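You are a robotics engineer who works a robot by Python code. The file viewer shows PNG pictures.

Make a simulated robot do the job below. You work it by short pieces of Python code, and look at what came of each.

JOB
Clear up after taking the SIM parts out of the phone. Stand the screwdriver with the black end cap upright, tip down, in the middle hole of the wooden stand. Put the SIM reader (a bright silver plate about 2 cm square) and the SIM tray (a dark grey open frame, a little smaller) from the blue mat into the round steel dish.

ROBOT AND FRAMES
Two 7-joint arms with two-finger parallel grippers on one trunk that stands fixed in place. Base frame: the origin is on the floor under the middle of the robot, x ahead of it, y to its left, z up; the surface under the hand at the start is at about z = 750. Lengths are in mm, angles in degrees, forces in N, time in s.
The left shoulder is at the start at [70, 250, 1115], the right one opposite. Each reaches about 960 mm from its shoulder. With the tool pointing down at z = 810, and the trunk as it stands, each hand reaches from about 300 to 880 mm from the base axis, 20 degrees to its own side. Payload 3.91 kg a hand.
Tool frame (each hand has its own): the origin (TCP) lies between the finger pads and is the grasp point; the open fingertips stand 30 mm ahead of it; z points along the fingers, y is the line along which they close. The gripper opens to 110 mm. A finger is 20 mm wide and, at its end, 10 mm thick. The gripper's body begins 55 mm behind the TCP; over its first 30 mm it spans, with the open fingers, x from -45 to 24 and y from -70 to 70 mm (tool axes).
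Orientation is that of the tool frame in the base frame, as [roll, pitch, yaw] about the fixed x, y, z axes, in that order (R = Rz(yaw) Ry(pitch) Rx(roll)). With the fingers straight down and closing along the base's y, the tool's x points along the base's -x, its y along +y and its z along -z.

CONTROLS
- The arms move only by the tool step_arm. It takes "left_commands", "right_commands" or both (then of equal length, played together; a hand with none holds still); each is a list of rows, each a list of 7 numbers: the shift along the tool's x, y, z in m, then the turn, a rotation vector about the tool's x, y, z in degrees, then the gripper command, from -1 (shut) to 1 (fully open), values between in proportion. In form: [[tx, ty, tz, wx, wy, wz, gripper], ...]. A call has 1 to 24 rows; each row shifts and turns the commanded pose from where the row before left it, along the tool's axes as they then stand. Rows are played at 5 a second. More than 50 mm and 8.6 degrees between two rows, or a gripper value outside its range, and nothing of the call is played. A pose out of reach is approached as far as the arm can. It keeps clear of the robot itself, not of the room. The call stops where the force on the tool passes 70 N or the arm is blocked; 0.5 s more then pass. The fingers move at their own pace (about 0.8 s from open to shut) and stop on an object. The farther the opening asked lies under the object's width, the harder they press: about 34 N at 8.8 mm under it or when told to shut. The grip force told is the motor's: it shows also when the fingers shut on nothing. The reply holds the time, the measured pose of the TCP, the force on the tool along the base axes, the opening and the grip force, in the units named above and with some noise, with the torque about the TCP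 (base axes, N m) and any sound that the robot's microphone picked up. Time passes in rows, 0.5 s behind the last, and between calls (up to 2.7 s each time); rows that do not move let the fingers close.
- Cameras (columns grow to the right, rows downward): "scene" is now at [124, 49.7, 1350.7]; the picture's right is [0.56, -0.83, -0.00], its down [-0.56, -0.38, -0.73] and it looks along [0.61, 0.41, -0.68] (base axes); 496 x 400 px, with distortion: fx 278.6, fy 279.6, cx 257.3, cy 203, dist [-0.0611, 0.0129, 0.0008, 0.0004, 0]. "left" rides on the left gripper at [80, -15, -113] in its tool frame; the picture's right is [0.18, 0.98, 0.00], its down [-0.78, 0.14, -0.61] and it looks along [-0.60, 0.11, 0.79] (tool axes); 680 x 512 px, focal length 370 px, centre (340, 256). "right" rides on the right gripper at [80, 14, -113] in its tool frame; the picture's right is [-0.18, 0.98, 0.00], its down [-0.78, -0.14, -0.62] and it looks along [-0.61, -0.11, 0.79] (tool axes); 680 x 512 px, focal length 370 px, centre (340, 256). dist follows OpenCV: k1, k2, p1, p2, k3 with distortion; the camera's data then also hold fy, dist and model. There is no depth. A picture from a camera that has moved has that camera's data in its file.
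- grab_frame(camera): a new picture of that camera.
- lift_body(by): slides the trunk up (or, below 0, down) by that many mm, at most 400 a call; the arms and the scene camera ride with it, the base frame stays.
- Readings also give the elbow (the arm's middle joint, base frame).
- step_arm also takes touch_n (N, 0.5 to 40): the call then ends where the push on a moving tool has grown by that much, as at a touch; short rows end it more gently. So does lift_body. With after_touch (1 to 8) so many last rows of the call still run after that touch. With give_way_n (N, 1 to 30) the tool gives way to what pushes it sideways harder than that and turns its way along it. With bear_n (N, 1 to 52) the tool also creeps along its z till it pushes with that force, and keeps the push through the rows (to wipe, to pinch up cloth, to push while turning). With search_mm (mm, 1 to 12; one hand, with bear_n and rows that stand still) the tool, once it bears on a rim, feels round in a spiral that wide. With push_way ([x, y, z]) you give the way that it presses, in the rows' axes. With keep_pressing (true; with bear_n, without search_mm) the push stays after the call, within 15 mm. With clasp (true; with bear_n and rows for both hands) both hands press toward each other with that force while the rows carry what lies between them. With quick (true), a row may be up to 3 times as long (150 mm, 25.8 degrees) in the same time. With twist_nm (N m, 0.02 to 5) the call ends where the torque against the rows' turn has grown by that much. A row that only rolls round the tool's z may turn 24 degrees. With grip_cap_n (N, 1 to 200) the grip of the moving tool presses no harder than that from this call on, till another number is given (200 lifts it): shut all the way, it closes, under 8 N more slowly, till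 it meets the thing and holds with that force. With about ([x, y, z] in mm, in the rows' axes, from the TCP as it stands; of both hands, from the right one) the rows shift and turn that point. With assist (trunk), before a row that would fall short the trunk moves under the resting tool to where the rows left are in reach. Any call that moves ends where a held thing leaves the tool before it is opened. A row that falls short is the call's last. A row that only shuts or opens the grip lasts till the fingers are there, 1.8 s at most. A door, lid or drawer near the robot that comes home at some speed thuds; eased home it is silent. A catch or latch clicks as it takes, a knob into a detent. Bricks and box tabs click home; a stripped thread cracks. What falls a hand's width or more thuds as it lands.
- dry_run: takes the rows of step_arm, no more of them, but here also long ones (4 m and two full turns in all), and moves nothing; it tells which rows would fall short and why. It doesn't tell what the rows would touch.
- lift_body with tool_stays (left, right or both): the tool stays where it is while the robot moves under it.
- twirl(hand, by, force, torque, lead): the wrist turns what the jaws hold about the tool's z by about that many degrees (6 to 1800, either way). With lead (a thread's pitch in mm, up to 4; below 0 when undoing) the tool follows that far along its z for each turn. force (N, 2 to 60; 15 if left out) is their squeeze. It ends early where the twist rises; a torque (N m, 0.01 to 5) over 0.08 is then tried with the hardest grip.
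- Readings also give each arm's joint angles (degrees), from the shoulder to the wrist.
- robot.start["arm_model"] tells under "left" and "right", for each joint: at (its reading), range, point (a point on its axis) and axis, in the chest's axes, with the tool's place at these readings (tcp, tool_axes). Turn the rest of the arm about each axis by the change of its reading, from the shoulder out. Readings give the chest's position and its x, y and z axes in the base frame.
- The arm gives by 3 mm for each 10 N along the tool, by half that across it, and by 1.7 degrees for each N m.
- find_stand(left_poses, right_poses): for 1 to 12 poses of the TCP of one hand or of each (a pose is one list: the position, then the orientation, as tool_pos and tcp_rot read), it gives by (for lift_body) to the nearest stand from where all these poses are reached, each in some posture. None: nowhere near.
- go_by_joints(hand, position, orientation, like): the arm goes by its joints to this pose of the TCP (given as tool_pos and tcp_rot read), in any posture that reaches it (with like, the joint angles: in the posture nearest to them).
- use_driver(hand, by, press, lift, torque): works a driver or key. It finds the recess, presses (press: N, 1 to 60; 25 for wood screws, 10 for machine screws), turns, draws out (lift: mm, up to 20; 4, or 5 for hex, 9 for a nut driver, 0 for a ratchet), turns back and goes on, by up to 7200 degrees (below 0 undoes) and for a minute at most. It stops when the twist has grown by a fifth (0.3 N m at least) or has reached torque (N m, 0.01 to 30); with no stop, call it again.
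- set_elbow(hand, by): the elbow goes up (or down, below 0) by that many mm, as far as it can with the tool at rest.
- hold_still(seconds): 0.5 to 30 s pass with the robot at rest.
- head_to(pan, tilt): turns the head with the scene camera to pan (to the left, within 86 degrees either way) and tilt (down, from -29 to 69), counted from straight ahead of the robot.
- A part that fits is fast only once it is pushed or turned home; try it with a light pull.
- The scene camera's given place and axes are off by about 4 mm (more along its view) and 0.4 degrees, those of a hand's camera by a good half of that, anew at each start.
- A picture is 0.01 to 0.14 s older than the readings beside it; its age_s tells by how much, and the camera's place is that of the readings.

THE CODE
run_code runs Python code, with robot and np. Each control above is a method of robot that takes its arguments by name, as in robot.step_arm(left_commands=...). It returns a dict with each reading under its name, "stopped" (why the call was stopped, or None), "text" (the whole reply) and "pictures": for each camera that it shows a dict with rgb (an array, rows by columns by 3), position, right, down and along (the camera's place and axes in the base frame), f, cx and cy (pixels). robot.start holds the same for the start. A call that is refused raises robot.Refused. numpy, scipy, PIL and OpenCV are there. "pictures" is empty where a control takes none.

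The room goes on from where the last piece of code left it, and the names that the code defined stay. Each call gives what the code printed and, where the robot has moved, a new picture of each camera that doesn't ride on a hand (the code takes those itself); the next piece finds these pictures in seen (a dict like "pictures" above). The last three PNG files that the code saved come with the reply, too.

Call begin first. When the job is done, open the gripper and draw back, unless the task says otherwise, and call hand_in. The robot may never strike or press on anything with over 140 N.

Request:
begin()

```text
The code runs in /workdir/runs/start0.
clock: 0.0
left_tool_pos: [346.3, 415.5, 1036.2]
left_tcp_rot: [-179.9, 0.0, 180.0]
left_wrist_force: [-0.4, -0.2, 0.0]
left_ft_torque: [0.02, 0.01, 0.02]
left_finger_gap: 109.9
left_grasp_force: 0.0
left_joint angles: [0.8, 86.3, 23.5, 134.3, 104.6, -109.7, 46.1]
left_elbow: [88.7, 652.8, 1096.3]
right_tool_pos: [573.9, 72.5, 1086.4]
right_tcp_rot: [-179.9, -0.1, -180.0]
right_wrist_force: [-0.2, 0.3, 0.6]
right_ft_torque: [0.03, -0.01, 0.02]
right_finger_gap: 110.4
right_grasp_force: 0.0
right_joint angles: [97.4, 5.6, -75.2, 80.2, -85.3, 106.4, -103.8]
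right_elbow: [464.0, -268.7, 1172.9]
trunk travel left (down, up): [-550.0, 390.0]
chest position: [3.1, 2.6, 1115.4]
chest axes: [[1.0, 0.0, -0.0032], [0.0, 1.0, -0.0019], [0.0032, 0.0019, 1.0]]
head pan, tilt: [34.1, 42.7]
at 0 s; pictures: scene
```

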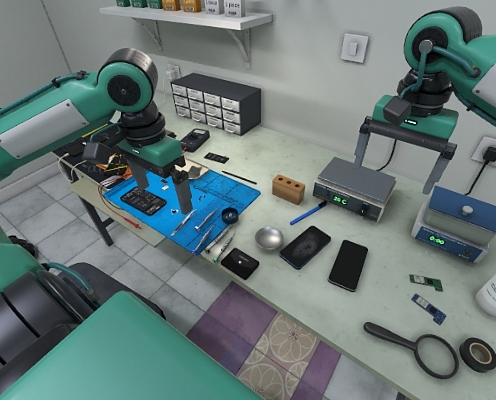

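```python
from PIL import Image
import json
print({k:(v if k!='pictures' else None) for k,v in robot.start.items()})
def save(p,name,scale=1,crop=None):
    im=Image.fromarray(np.asarray(p['rgb']).astype(np.uint8))
    if crop: im=im.crop(crop)
    if scale!=1: im=im.resize((int(im.width*scale),int(im.height*scale)),Image.LANCZOS)
    im.save(name)
L=robot.grab_frame(camera='left'); R=robot.grab_frame(camera='right'); S=robot.grab_frame(camera='scene')
print(L.keys()); print({k:v for k,v in L['pictures']['left'].items() if k!='rgb'})
save(L['pictures']['left'],'l.png',1.5); save(R['pictures']['right'],'r.png',1.5); save(S['pictures']['scene'],'s.png',2.5)
```

```text
{'stopped': None, 'text': 'clock: 0.0\nleft_tool_pos: [346.3, 415.5, 1036.2]\nleft_tcp_rot: [-179.9, 0.0, 180.0]\nleft_wrist_force: [-0.4, -0.2, 0.0]\nleft_ft_torque: [0.02, 0.01, 0.02]\nleft_finger_gap: 109.9\nleft_grasp_force: 0.0\nleft_joint angles: [0.8, 86.3, 23.5, 134.3, 104.6, -109.7, 46.1]\nleft_elbow: [88.7, 652.8, 1096.3]\nright_tool_pos: [573.9, 72.5, 1086.4]\nright_tcp_rot: [-179.9, -0.1, -180.0]\nright_wrist_force: [-0.2, 0.3, 0.6]\nright_ft_torque: [0.03, -0.01, 0.02]\nright_finger_gap: 110.4\nright_grasp_force: 0.0\nright_joint angles: [97.4, 5.6, -75.2, 80.2, -85.3, 106.4, -103.8]\nright_elbow: [464.0, -268.7, 1172.9]\ntrunk travel left (down, up): [-550.0, 390.0]\nchest position: [3.1, 2.6, 1115.4]\nchest axes: [[1.0, 0.0, -0.0032], [0.0, 1.0, -0.0019], [0.0032, 0.0019, 1.0]]\nhead pan, tilt: [34.1, 42.7]', 'clock': 0.0, 'left_tool_pos': [346.3, 415.5, 1036.2], 'left_tcp_rot': [-179.9, 0.0, 180.0], 'left_wrist_force': [-0.4, -0.2, 0.0], 'left_ft_torque': [0.02, 0.01, 0.02], 'left_finger_gap': 109.9, 'left_grasp_force': 0.0, 'left_joint angles': [0.8, 86.3, 23.5, 134.3, 104.6, -109.7, 46.1],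 'left_elbow': [88.7, 652.8, 1096.3], 'right_tool_pos': [573.9, 72.5, 1086.4], 'right_tcp_rot': [-179.9, -0.1, -180.0], 'right_wrist_force': [-0.2, 0.3, 0.6], 'right_ft_torque': [0.03, -0.01, 0.02], 'right_finger_gap': 110.4, 'right_grasp_force': 0.0, 'right_joint angles': [97.4, 5.6, -75.2, 80.2, -85.3, 106.4, -103.8], 'right_elbow': [464.0, -268.7, 1172.9], 'trunk travel left (down, up)': [-550.0, 390.0], 'chest position': [3.1, 2.6, 1115.4], 'chest axes': [[1.0, 0.0, -0.0032], [0.0, 1.0, -0.0019], [0.0032, 0.0019, 1.0]], 'head pan, tilt': [34.1, 42.7], 'pictures': None, 'arm_model': {'left': {'at': [0.77, 86.31, 23.47, 134.28, 104.63, -109.72, 46.05], 'range': [[-66.0, 170.0], [-23.0, 147.0], [-147.0, 147.0], [2.0, 144.0], [-164.0, 164.0], [-115.0, 115.0], [-172.0, 172.0]], 'point': [[66.4, 172.3, 0.9], [66.4, 247.9, 1.0], [66.5, 367.6, -6.5], [85.0, 647.6, -15.7], [174.8, 581.8, 29.3], [338.7, 411.0, 114.6], [339.0, 411.2, 59.6]], 'axis': [[0.0, -1.0, -0.0019], [0.9999, 0.0, 0.0166], [-0.0011, -0.998, 0.0625], [0.4135, -0.0573, -0.9087], [-0.6511, 0.679, -0.3391], [-0.7202, -0.6937, -0.006], [-0.0056, -0.0029, 1.0]], 'slides': [False, False, False, False, False, False, False], 'tcp': [339.7, 411.6, -75.4], 'tool_axes': [[-1.0, 0.0004, -0.0056], [0.0004, 1.0, 0.0029], [0.0056, 0.0029, -1.0]]}, 'right': {'at': [97.41, 5.56, -75.21, 80.17, -85.26, 106.38, -103.76], 'range': [[-66.0, 170.0], [-23.0, 147.0], [-147.0, 147.0], [2.0, 144.0], [-164.0, 164.0], [-115.0, 115.0], [-172.0, 172.0]], 'point': [[66.4, -176.5, 0.2], [66.4, -252.1, 0.1], [184.8, -263.8, 15.8], [462.2, -271.7, 58.0], [508.3, -166.7, 93.5], [565.3, 67.6, 165.4], [565.6, 67.7, 110.4]], 'axis': [[0.0, -1.0, -0.0019], [0.1322, 0.0019, -0.9912], [0.9866, -0.0971, 0.1314], [-0.1523, -0.2559, 0.9546], [0.2266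, 0.9311, 0.2858], [-0.9713, 0.2379, -0.0046], [0.0055, 0.0028, -1.0]], 'slides': [False, False, False, False, False, False, False], 'tcp': [566.3, 68.1, -24.6], 'tool_axes': [[-1.0, 0.0001, -0.0055], [0.0, 1.0, 0.0028], [0.0055, 0.0028, -1.0]]}}}
dict_keys(['stopped', 'text', 'taken', 'pictures'])
{'position': array([ 265.3,  401.2, 1147.3]), 'right': array([-1.785e-01,  9.840e-01, -3.000e-04]), 'down': array([0.7759, 0.1409, 0.6149]), 'along': array([ 0.605 ,  0.1096, -0.7886]), 'f': 369.9, 'cx': 340.0, 'cy': 256.0, 'age_s': 0.035}
at 0 s; pictures: l.png, r.png, s.png
```

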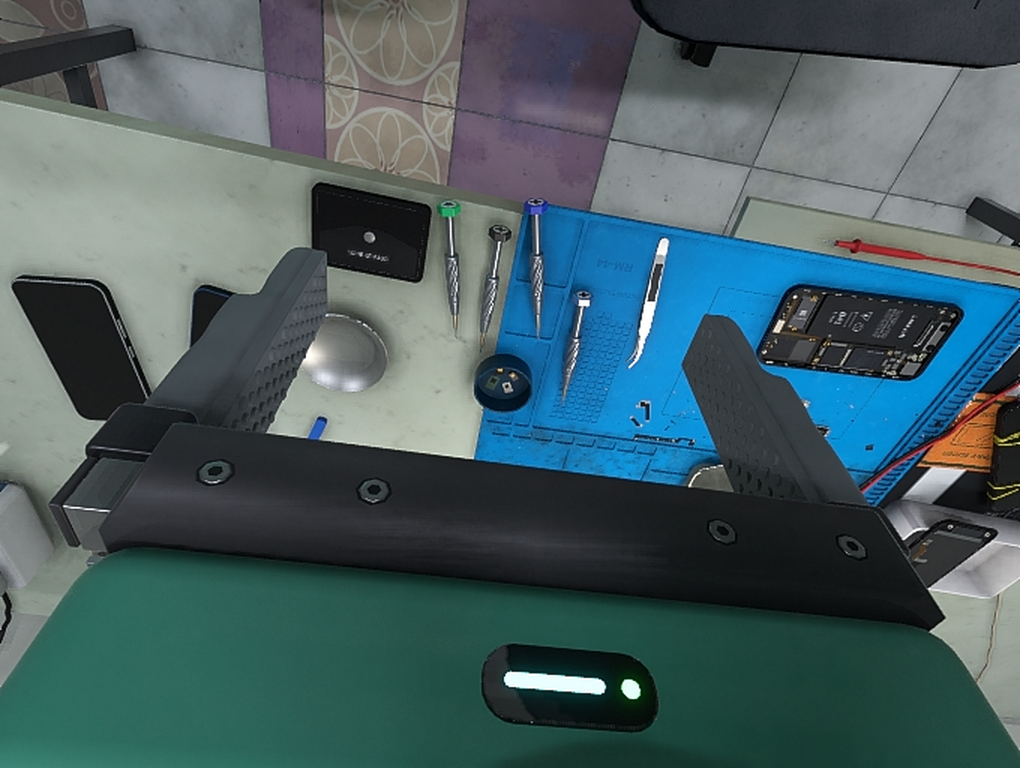

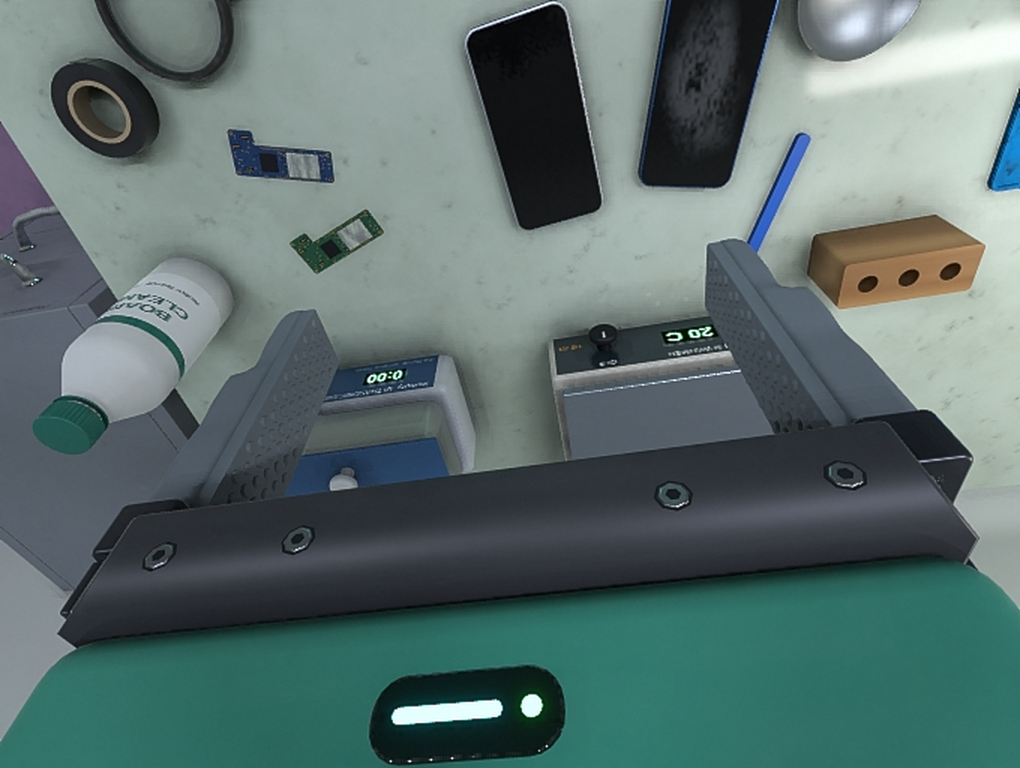

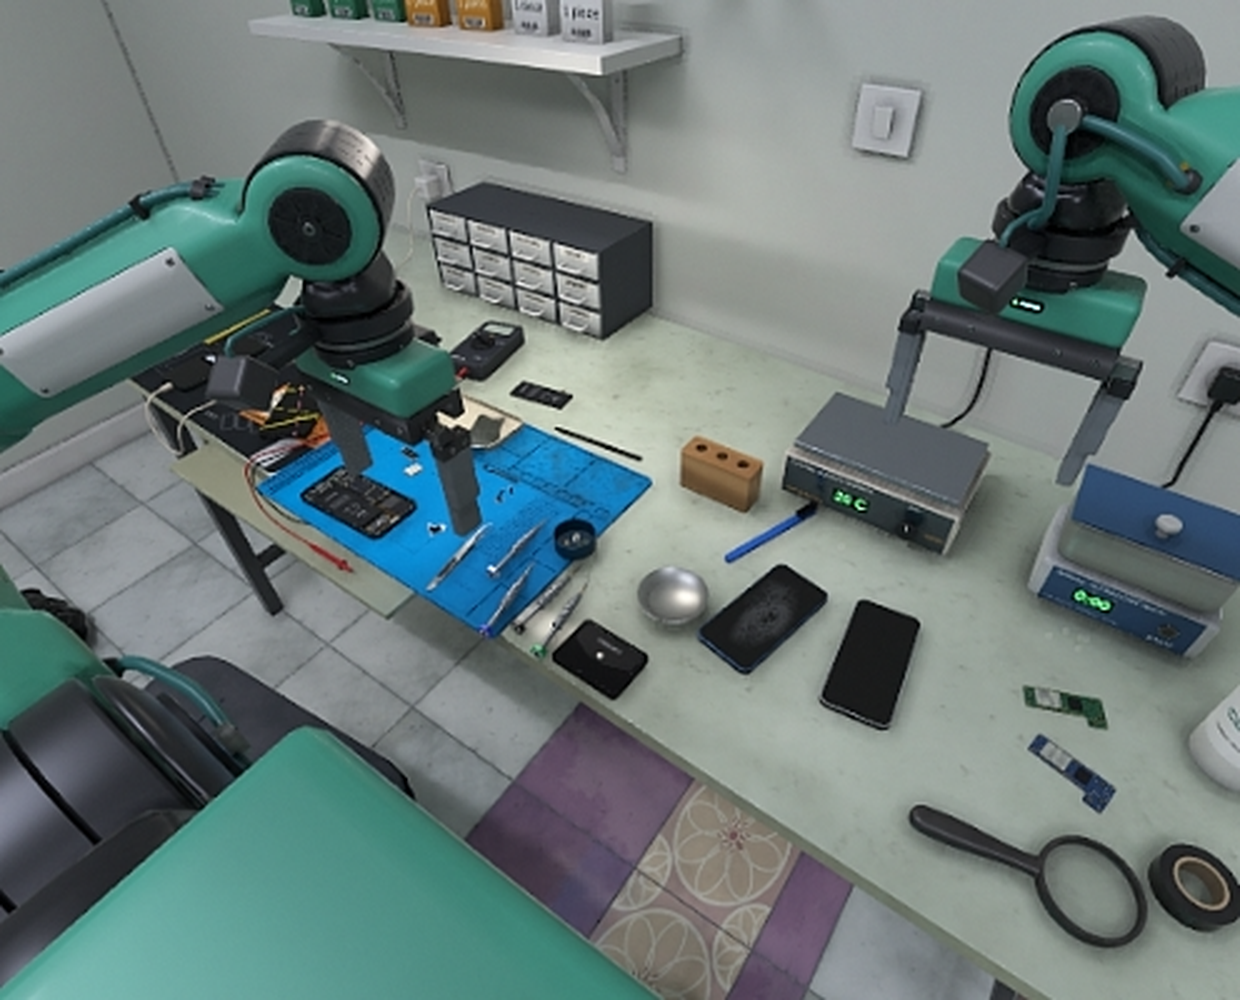

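```python
from scipy.spatial.transform import Rotation as Ro
import cv2
np.set_printoptions(precision=2,suppress=True)
def ray(p,u,v):
    if 'dist' in p:
        K=np.array([[p['f'],0,p['cx']],[0,p.get('fy',p['f']),p['cy']],[0,0,1]])
        x,y=cv2.undistortPoints(np.array([[[u,v]]],float),K,np.array(p['dist'],float))[0,0]
    else:
        x=(u-p['cx'])/p['f']; y=(v-p['cy'])/p['f']
    d=np.array(p['along'])+x*np.array(p['right'])+y*np.array(p['down'])
    return np.array(p['position'],float),d/np.linalg.norm(d)
def onz(p,u,v,z):
    o,d=ray(p,u,v); return o+d*(z-o[2])/d[2]
def proj(p,X):
    d=np.array(X,float)-np.array(p['position']); z=d@np.array(p['along'])
    return np.array([p['cx']+p['f']*(d@np.array(p['right']))/z, p['cy']+p['f']*(d@np.array(p['down']))/z])
def tri(obs):
    A=np.zeros((3,3));b=np.zeros(3)
    for p,u,v in obs:
        o,d=ray(p,u,v);M=np.eye(3)-np.outer(d,d);A+=M;b+=M@o
    X=np.linalg.solve(A,b)
    res=[np.linalg.norm(np.cross(X-ray(p,u,v)[0],ray(p,u,v)[1])) for p,u,v in obs]
    return X,np.array(res)
l0=L['pictures']['left'];r0=R['pictures']['right'];s0=S['pictures']['scene']
print({k:v for k,v in s0.items() if k!='rgb'})
for n,(u,v) in dict(blackcap=(499,234),blacktip=(482,350),green=(449,208),greentip=(456,338),blue=(537,207),bluetip=(538,338),dish=(343,352),cup=(503,383),phone=(860,333)).items():
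    print(n,onz(l0,u/1.5,v/1.5,755))
for n,(u,v) in dict(h1=(702,447),h2=(722,455),h3=(744,464),dish=(672,595),reader=(413,468),tray=(410,453),other=(436,528)).items():
    print(n,onz(s0,u/2.5,v/2.5,755), onz(s0,u/2.5,v/2.5,790))
print(tri([(s0,722/2.5,455/2.5),(r0,909/1.5,277/1.5)]))
print(tri([(s0,522/2.5,627/2.5),(l0,499/1.5,234/1.5)]))
save(s0,'s.png',6,(120,140,320,290))
```

```text
{'position': array([ 124. ,   49.7, 1350.7]), 'right': array([ 0.56, -0.83, -0.  ]), 'down': array([-0.56, -0.38, -0.73]), 'along': array([ 0.61,  0.41, -0.68]), 'f': 278.6, 'cx': 257.3, 'cy': 203.0, 'fy': 279.6, 'dist': array([-0.06,  0.01,  0.  ,  0.  ,  0.  ]), 'model': 'radial', 'age_s': 0.046}
blackcap [429.14 422.56 755.  ]
blacktip [534.25 425.56 755.  ]
green [416.26 383.94 755.  ]
greentip [526.06 402.21 755.  ]
blue [404.25 446.03 755.  ]
bluetip [513.72 470.15 755.  ]
dish [557.62 308.51 755.  ]
cup [566.27 449.35 755.  ]
phone [460.72 734.12 755.  ]
h1 [802.16 410.7  755.  ] [762.32 389.49 790.  ]
h2 [802.29 379.03 755.  ] [762.43 359.68 790.  ]
h3 [802.07 344.94 755.  ] [762.23 327.59 790.  ]
dish [555.11 303.34 755.  ] [529.78 288.44 790.  ]
reader [545.38 710.22 755.  ] [520.62 671.41 790.  ]
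tray [565.38 738.47 755.  ] [539.45 698.   790.  ]
other [482.1  598.98 755.  ] [461.06 566.71 790.  ]
(array([736.81, 349.06, 814.81]), array([2.82, 2.82]))
(array([437.7 , 423.56, 735.61]), array([0.43, 0.43]))
at 0 s; pictures: s.png
```

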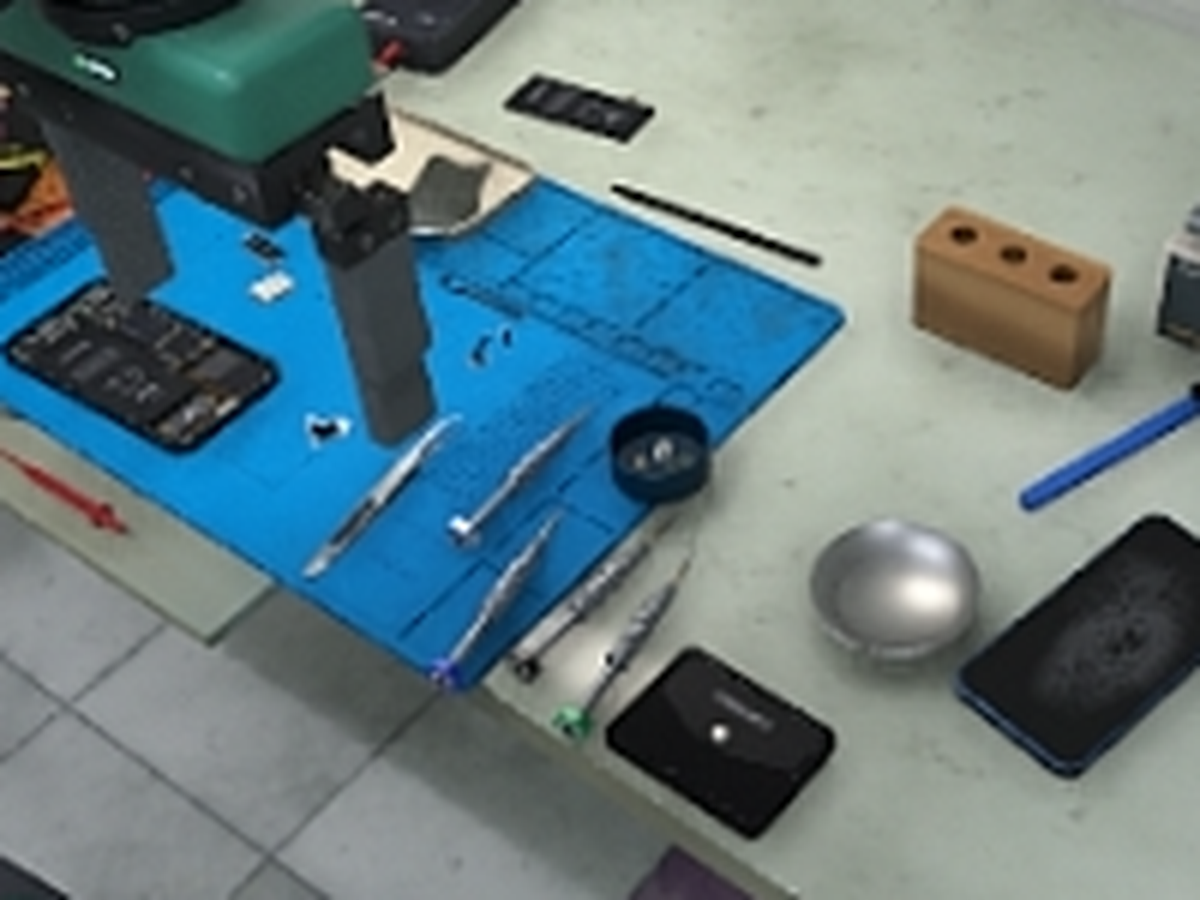

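```python
state=dict(robot.start)
grip={'left':1.0,'right':1.0}
def upd(r):
    for k,v in r.items():
        if k not in('pictures',): state[k]=v
    return r
def pose(h):
    return np.array(state[h+'_tool_pos'],float),Ro.from_euler('xyz',state[h+'_tcp_rot'],degrees=True)
def RD(yaw=0,pitch=0,roll=0):
    # down tool, tool x=-base x ; pitch>0: fingers lean forward(+x) ; then yaw about the vertical
    return Ro.from_euler('z',yaw,degrees=True)*Ro.from_euler('y',-pitch,degrees=True)*Ro.from_euler('x',roll,degrees=True)*Ro.from_matrix(np.diag([-1.,1,-1]))
def mkrows(p0,R0,p1,R1,g,step=35,astep=7,n=None):
    dp=np.array(p1,float)-p0; rv=(R0.inv()*R1).as_rotvec()
    if n is None: n=max(1,int(np.ceil(max(np.linalg.norm(dp)/step,np.degrees(np.linalg.norm(rv))/astep))))
    rows=[];Rc=R0
    for i in range(n):
        t=Rc.inv().apply(dp/n)/1000
        rows.append([*map(float,t),*map(float,np.degrees(rv/n)),float(g)])
        Rc=Rc*Ro.from_rotvec(rv/n)
    return rows
def rep(h,r=None):
    print(h,'pos',state[h+'_tool_pos'],'rot',state[h+'_tcp_rot'],'F',state[h+'_wrist_force'],'gap',state[h+'_finger_gap'],'gf',state[h+'_grasp_force'],'stop',state['stopped'],'t',state['clock'])
def extra(r):
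    keys=('clock','left_','right_','trunk travel','chest','head pan')
    t=[l for l in r['text'].split('\n') if not l.startswith(keys)]
    if t: print('  >>',' | '.join(t))
def goto(h,p=None,R=None,g=None,step=35,astep=7,quiet=False,**kw):
    p0,R0=pose(h)
    if p is None:p=p0
    if R is None:R=R0
    if g is not None: grip[h]=g
    rows=mkrows(p0,R0,p,R,grip[h],step,astep)
    for i in range(0,len(rows),24):
        r=upd(robot.step_arm(**{h+'_commands':rows[i:i+24]},**kw))
        extra(r)
        if r['stopped']: break
    if not quiet: rep(h)
    return r
def dry(h,p,R):
    p0,R0=pose(h)
    rows=mkrows(p0,R0,p,R,grip[h],n=12)
    r=robot.dry_run(**{h+'_commands':rows}); print(r['text'])
def G(mm): return mm/55-1
def snap(c):
    return robot.grab_frame(camera=c)['pictures'][c]
CAM={'left':np.array([80,-15,-113.]),'right':np.array([80,14,-113.])}
dry('left',[540,640,950],RD(0,-25))
```

```text
every row is in reach
at 0 s; pictures: scene
```

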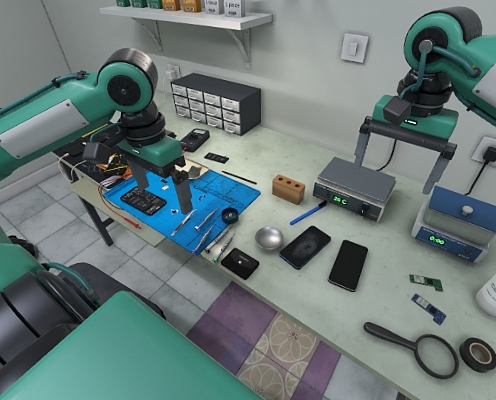

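```python
goto('left',[520,690,1000],RD(0,0))
goto('left',[530,700,880],RD(0,0))
a1=snap('left'); save(a1,'l.png',2,(0,0,680,340))
```

```text
>> left joints allow a turn about the tool's z of: [160.0, -200.0]
left pos [519.4, 690.5, 1000.0] rot [-179.9, -0.1, 180.0] F [0.1, -0.5, -0.7] gap 109.9 gf 0.0 stop None t 3.2
  >> left joints allow a turn about the tool's z of: [160.0, -200.0]
left pos [531.1, 700.3, 880.3] rot [179.9, 0.1, 179.9] F [-0.1, 0.0, 0.2] gap 109.9 gf 0.0 stop None t 4.5
at 4 s; pictures: scene, l.png
```

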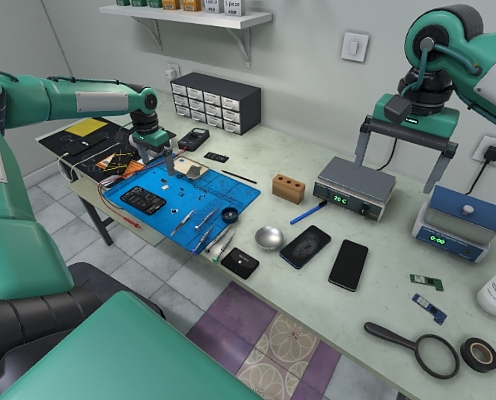

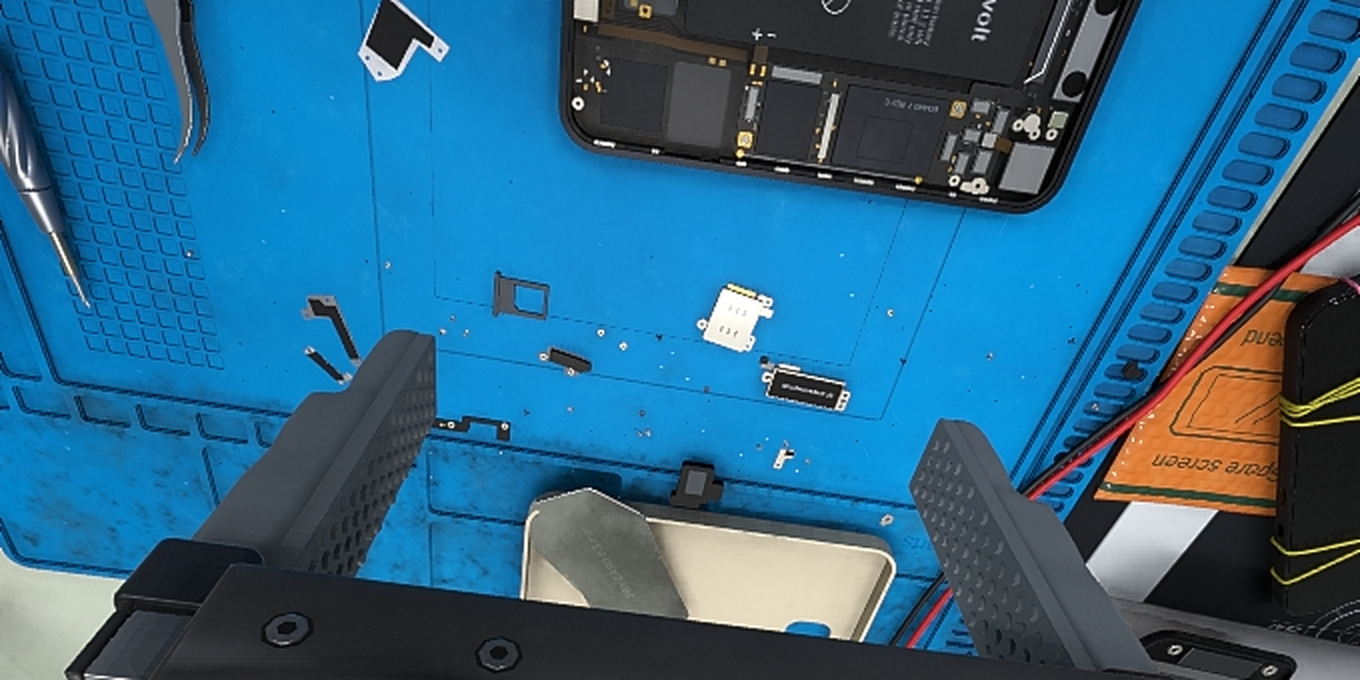

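```python
print(onz(a1,261,148,752),onz(a1,368.5,159,752))
goto('left',[555,715,830],RD(0,0))
a2=snap('left'); save(a2,'l2.png',2,(0,0,680,340))
goto('left',[555,640,830],RD(0,0))
a3=snap('left'); save(a3,'l3.png',2,(0,0,680,340))
save(a1,'l.png',6,(230,110,440,220))
```

```text
[553.62 649.93 752.  ] [548.47 722.61 752.  ]
  >> left joints allow a turn about the tool's z of: [160.0, -200.0]
left pos [554.1, 714.4, 829.8] rot [-180.0, 0.2, 180.0] F [-0.2, 0.8, -0.3] gap 109.9 gf 0.0 stop None t 6.0
  >> left joints allow a turn about the tool's z of: [170.0, -200.0]
left pos [556.0, 640.3, 829.9] rot [-180.0, -0.4, 180.0] F [0.3, 0.2, 0.2] gap 109.9 gf 0.0 stop None t 7.1
at 7 s; pictures: scene, l2.png, l3.png, l.png
```

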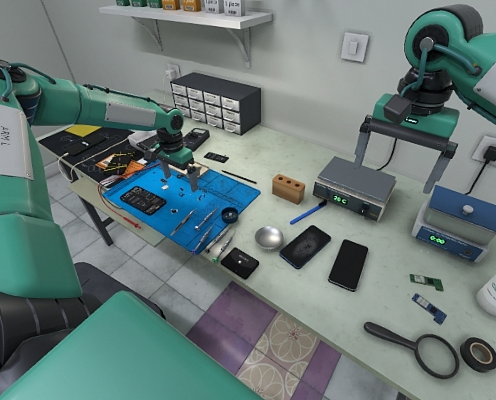

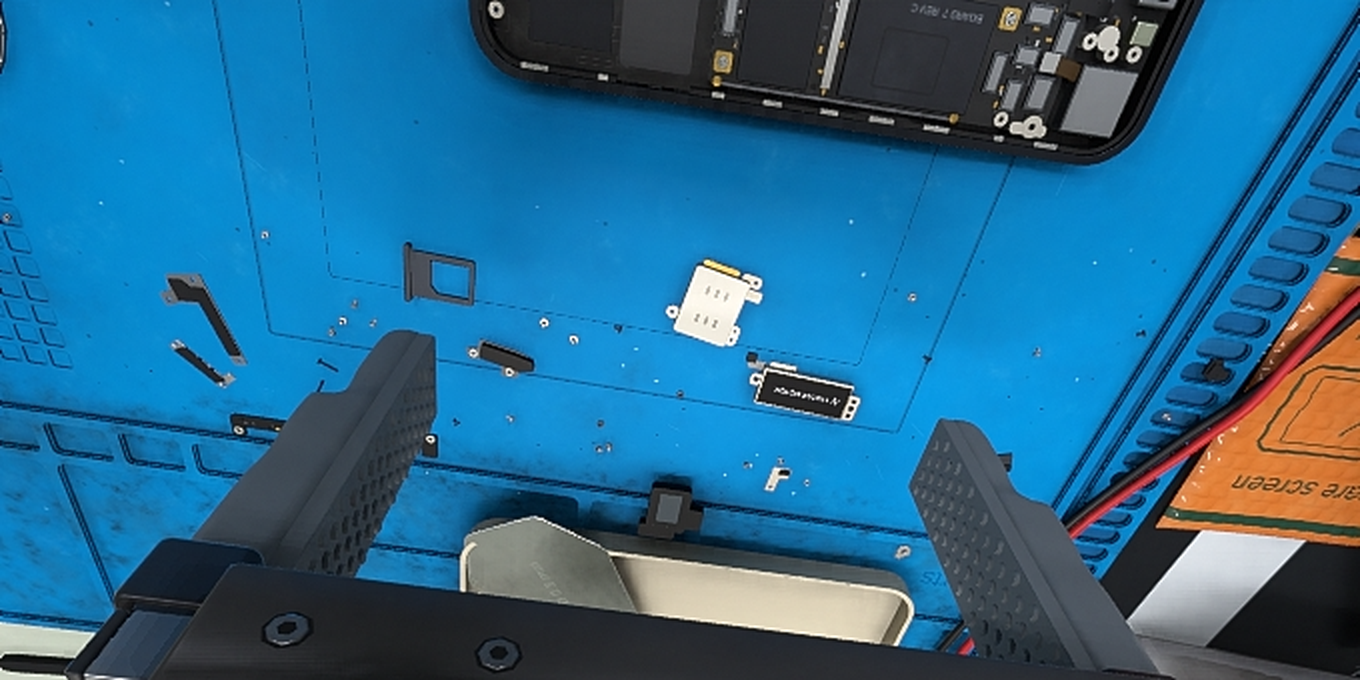

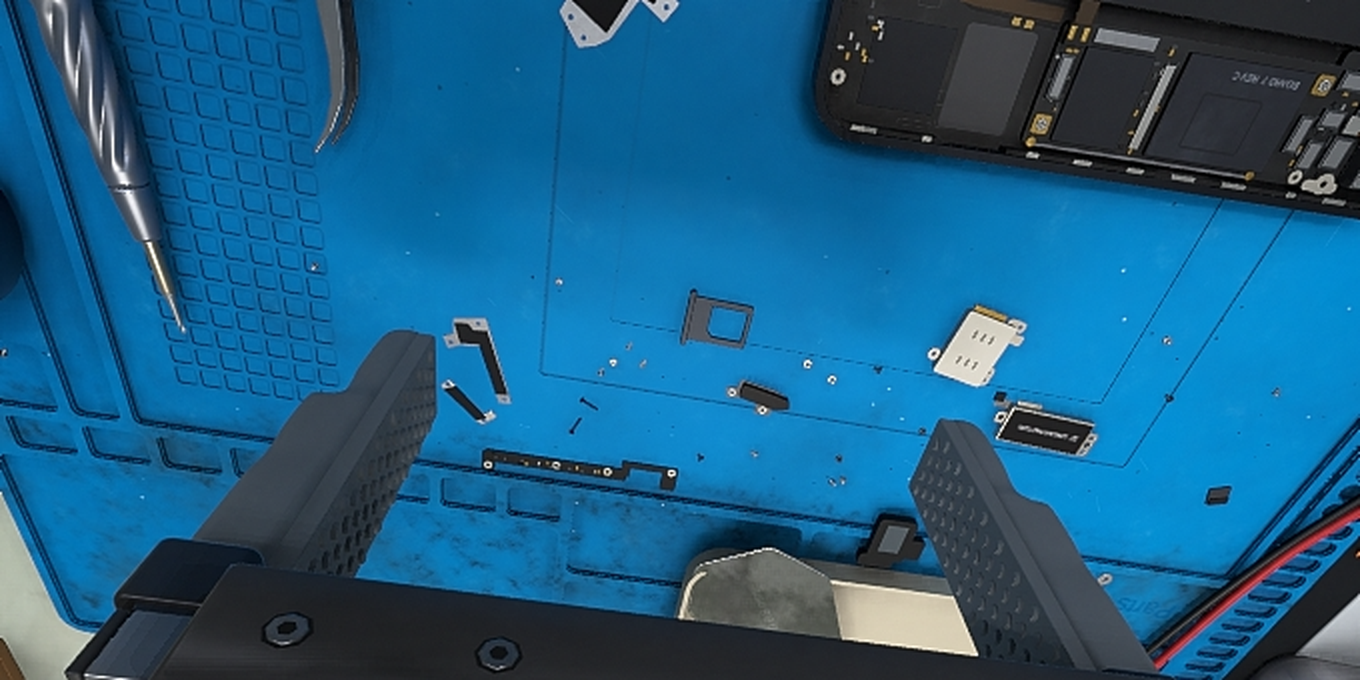

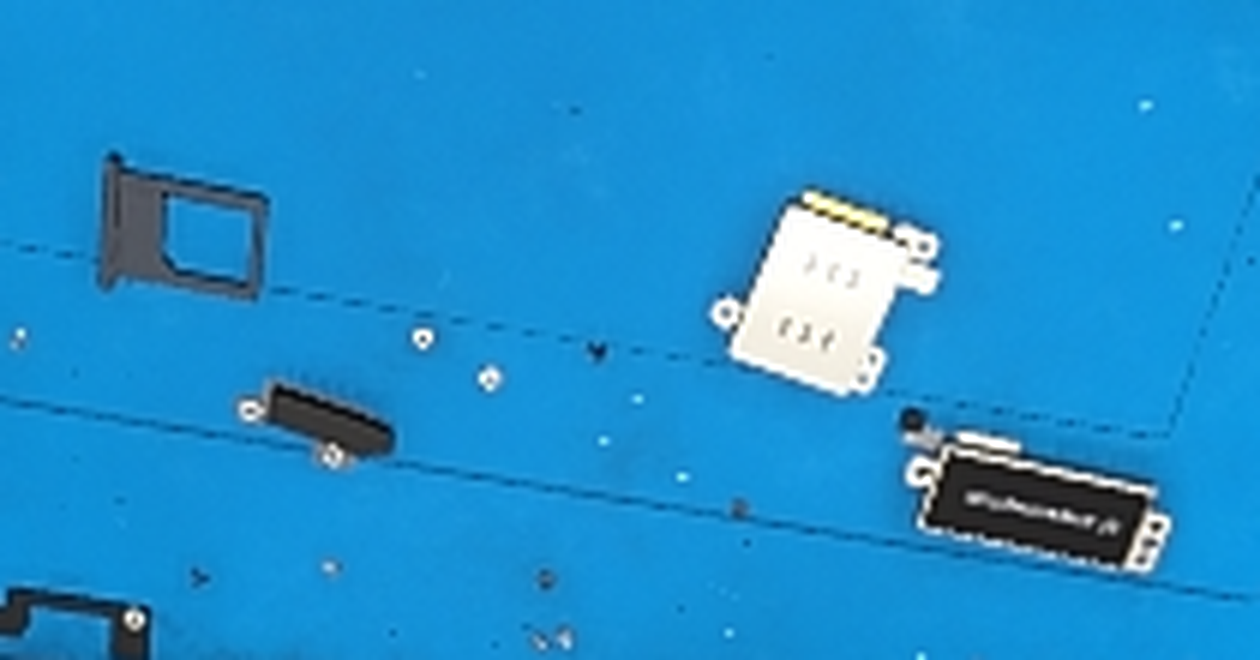

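```python
pts={'washer1':[(601,332),(544,323),(808,364)],'washer2':[(623,346),(574,340),(832,380)],'readerhole':[(702,324),(672,312),(933,354)],'screwL':[(388,265),(265,235),(559,282)],'screwR':[(890,313),(912,297),(1167,341)]}
for n,q in pts.items():
    print(n,*tri([(p,u/2-.25,v/2-.25) for p,(u,v) in zip((a1,a2,a3),q)]))
from PIL import ImageDraw
def ortho(p,xc,yc,z,half=50,s=8,name=None,grid=10,hy=None):
    hy=hy or half
    # picture up = +x, left = +y
    H=int(2*half*s);W=int(2*hy*s)
    X=xc+half-(np.arange(H)+.5)/s; Y=yc+hy-(np.arange(W)+.5)/s
    XX,YY=np.meshgrid(X,Y,indexing='ij')
    d=np.stack([XX,YY,np.full_like(XX,z)],-1)-np.array(p['position'])
    zz=d@np.array(p['along'])
    u=p['cx']+p['f']*(d@np.array(p['right']))/zz; v=p['cy']+p['f']*(d@np.array(p['down']))/zz
    im=cv2.remap(np.asarray(p['rgb']).astype(np.uint8),u.astype(np.float32),v.astype(np.float32),cv2.INTER_CUBIC)
    im=Image.fromarray(im);dr=ImageDraw.Draw(im,'RGBA')
    for x in range(int(np.ceil((xc-half)/grid))*grid,int(xc+half)+1,grid):
        r=(xc+half-x)*s;dr.line([(0,r),(W,r)],fill=(255,0,0,70));dr.text((2,r+1),str(x),fill=(255,255,0,255))
    for y in range(int(np.ceil((yc-hy)/grid))*grid,int(yc+hy)+1,grid):
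        c=(yc+hy-y)*s;dr.line([(c,0),(c,H)],fill=(255,0,0,70));dr.text((c+2,2),str(y),fill=(255,255,0,255))
    if name: im.save(name)
    return im
ortho(a2,555,690,753,40,9,'o2.png',hy=75);ortho(a3,555,690,753,40,9,'o3.png',hy=75)
```

```text
washer1 [562.02 677.3  753.12] [0.85 0.27 0.58]
washer2 [565.9  685.58 752.65] [0.71 0.21 0.54]
readerhole [553.15 711.01 752.53] [0.75 0.22 0.54]
screwL [551.28 606.36 752.41] [0.72 0.16 0.55]
screwR [537.88 773.09 752.59] [0.68 0.14 0.56]
at 7 s; pictures: o2.png, o3.png
```

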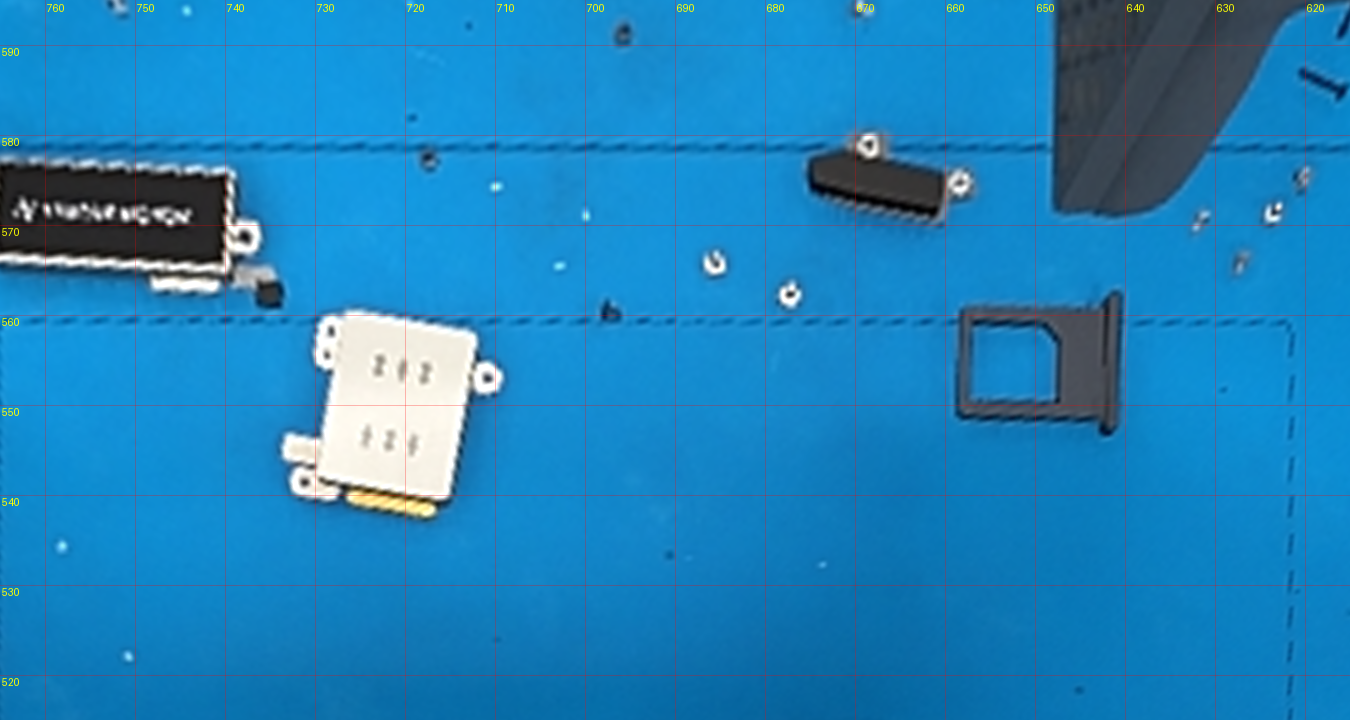

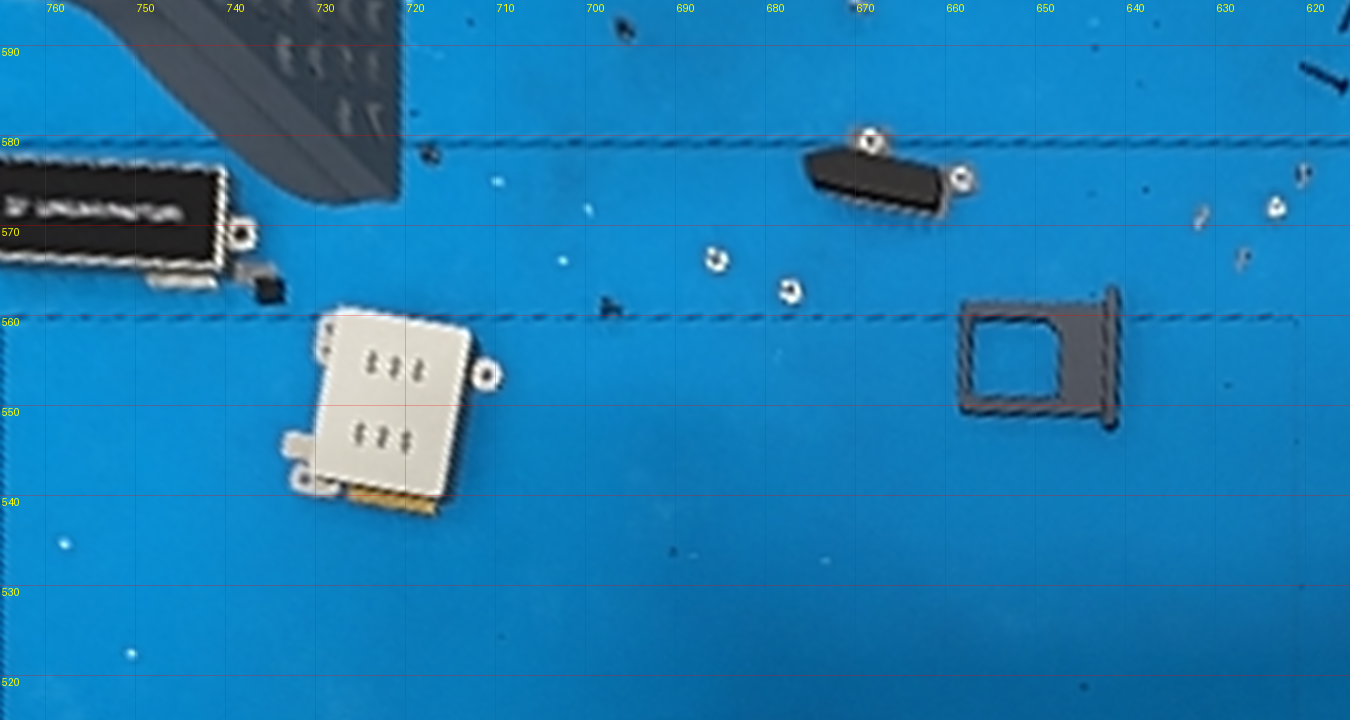

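```python
goto('left',[520,560,880],RD(0,0))
goto('left',[490,430,880],RD(0,0))
b1=snap('left'); save(b1,'l1.png',2,(0,0,680,340))
goto('left',[470,410,835],RD(0,0))
b2=snap('left'); save(b2,'l2.png',2,(0,0,680,340))
ortho(b1,485,425,756,85,6,'o1.png',hy=90)
```

```text
>> left joints allow a turn about the tool's z of: [180.0, -190.0]
left pos [519.2, 558.3, 879.5] rot [179.6, 0.1, -180.0] F [0.6, 0.0, -0.3] gap 109.9 gf 0.0 stop None t 8.2
  >> left joints allow a turn about the tool's z of: [200.0, -150.0]
left pos [488.7, 429.7, 881.7] rot [-179.8, 0.1, -179.8] F [-0.3, -0.1, -0.1] gap 109.9 gf 0.0 stop None t 9.5
  >> left joints allow a turn about the tool's z of: [210.0, -140.0]
left pos [472.5, 410.5, 834.0] rot [-179.7, 0.1, -179.9] F [0.2, 0.1, 0.1] gap 109.9 gf 0.0 stop None t 10.4
at 10 s; pictures: scene, l1.png, l2.png, o1.png
```

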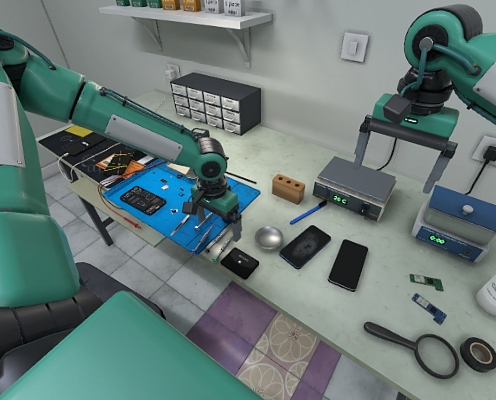

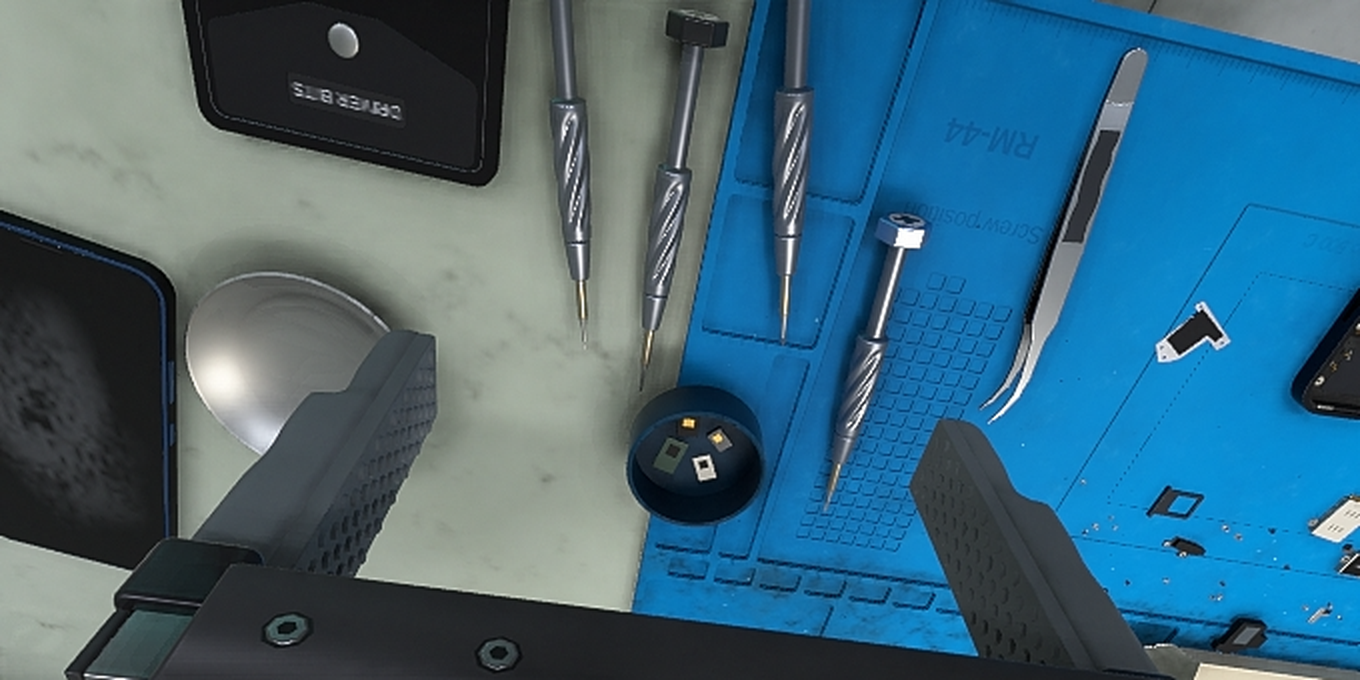

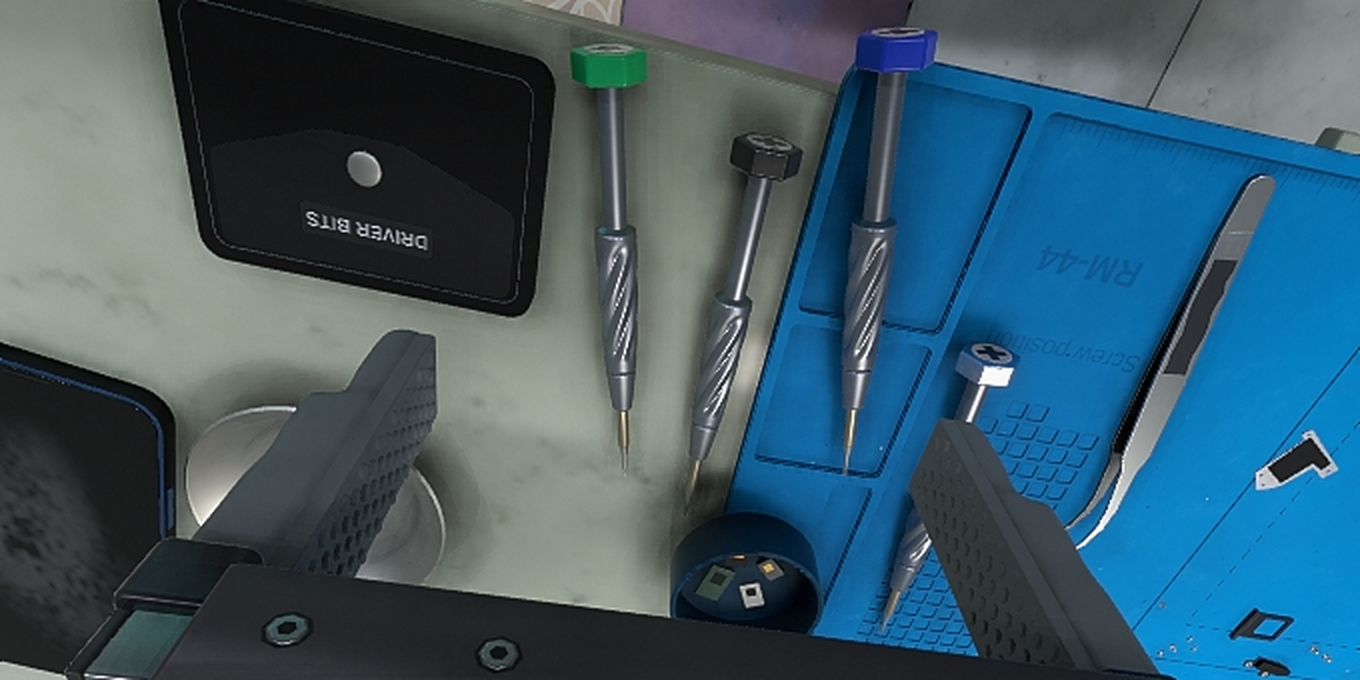

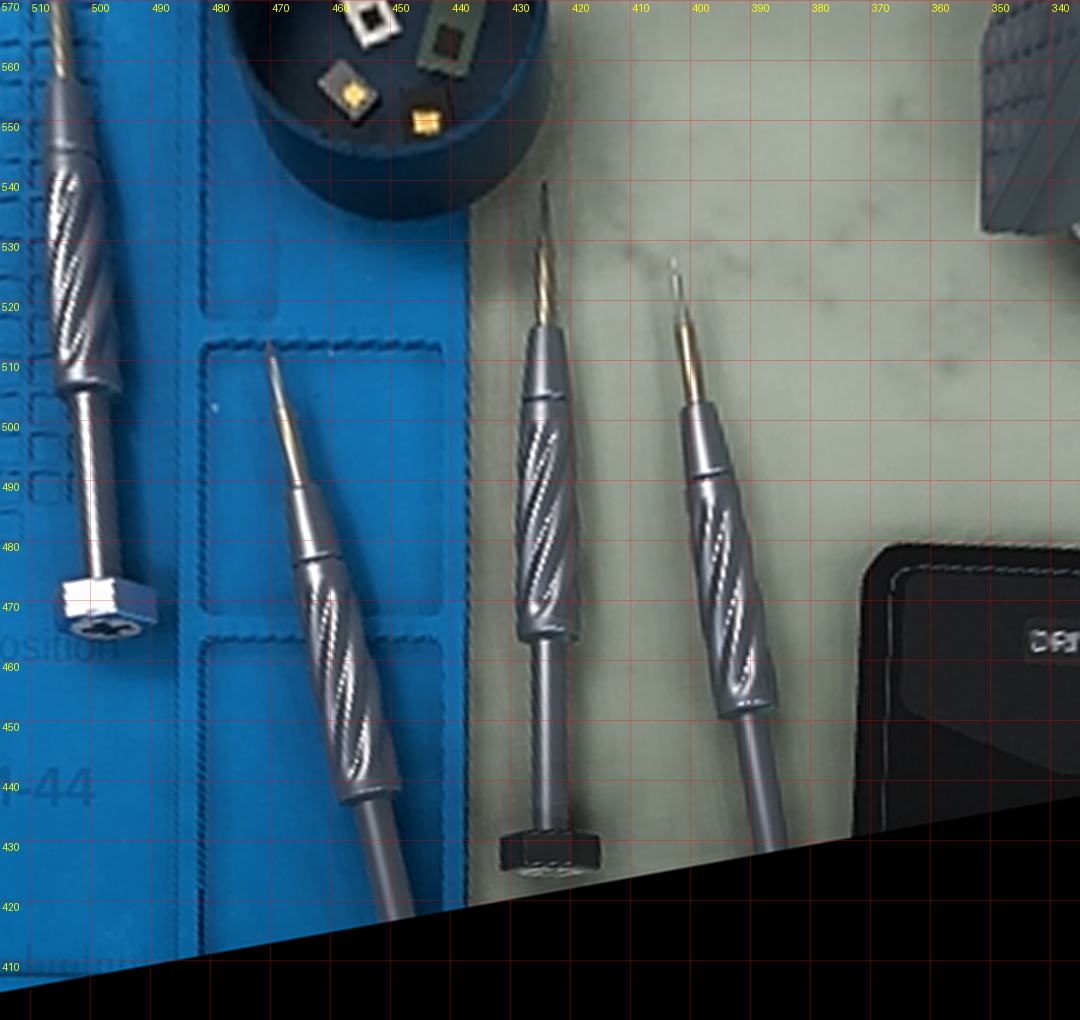

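```python
goto('left',[520,400,930],RD(0,0))
goto('left',[560,310,900],RD(0,0))
d1=snap('left'); save(d1,'l1.png',2,(0,0,680,340))
goto('left',[640,345,940],RD(0,0))
goto('left',[730,350,920],RD(0,0))
c1=snap('left'); save(c1,'l2.png',2,(0,0,680,340))
goto('left',[790,390,910],RD(0,0))
c2=snap('left'); save(c2,'l3.png',2,(0,0,680,340))
```

```text
>> left joints allow a turn about the tool's z of: [210.0, -150.0]
left pos [519.0, 400.8, 930.0] rot [-179.9, -0.3, -179.9] F [0.6, 0.6, -0.9] gap 109.9 gf 0.0 stop None t 11.6
  >> left joints allow a turn about the tool's z of: [220.0, -130.0]
left pos [560.7, 307.4, 901.0] rot [179.7, -0.1, 179.6] F [-0.4, -0.1, 0.3] gap 109.9 gf 0.1 stop None t 12.7
  >> left joints allow a turn about the tool's z of: [200.0, -140.0]
left pos [639.0, 345.7, 939.3] rot [180.0, 0.1, 179.9] F [0.3, 0.2, 0.2] gap 109.9 gf 0.0 stop None t 13.7
  >> left hand out of reach, approached as far as the arm can: row 3 (row 3: joint 1, 2 at its end (1 is at the shoulder); short by 7.0 mm and 0.0 degrees) | left joints allow a turn about the tool's z of: [190.0, -150.0]
left pos [724.2, 351.1, 922.7] rot [-180.0, 0.2, -180.0] F [0.1, -0.1, -0.4] gap 109.9 gf 0.2 stop None t 14.7
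  >> left hand out of reach, approached as far as the arm can: row 1 (row 1: joint 1, 2 at its end (1 is at the shoulder); short by 24.0 mm and 0.0 degrees) | left joints allow a turn about the tool's z of: [190.0, -150.0]
left pos [724.9, 351.1, 922.2] rot [-179.9, 0.4, -180.0] F [-0.1, -0.3, 0.3] gap 109.9 gf 0.0 stop None t 15.2
at 15 s; pictures: scene, l1.png, l2.png, l3.png
```

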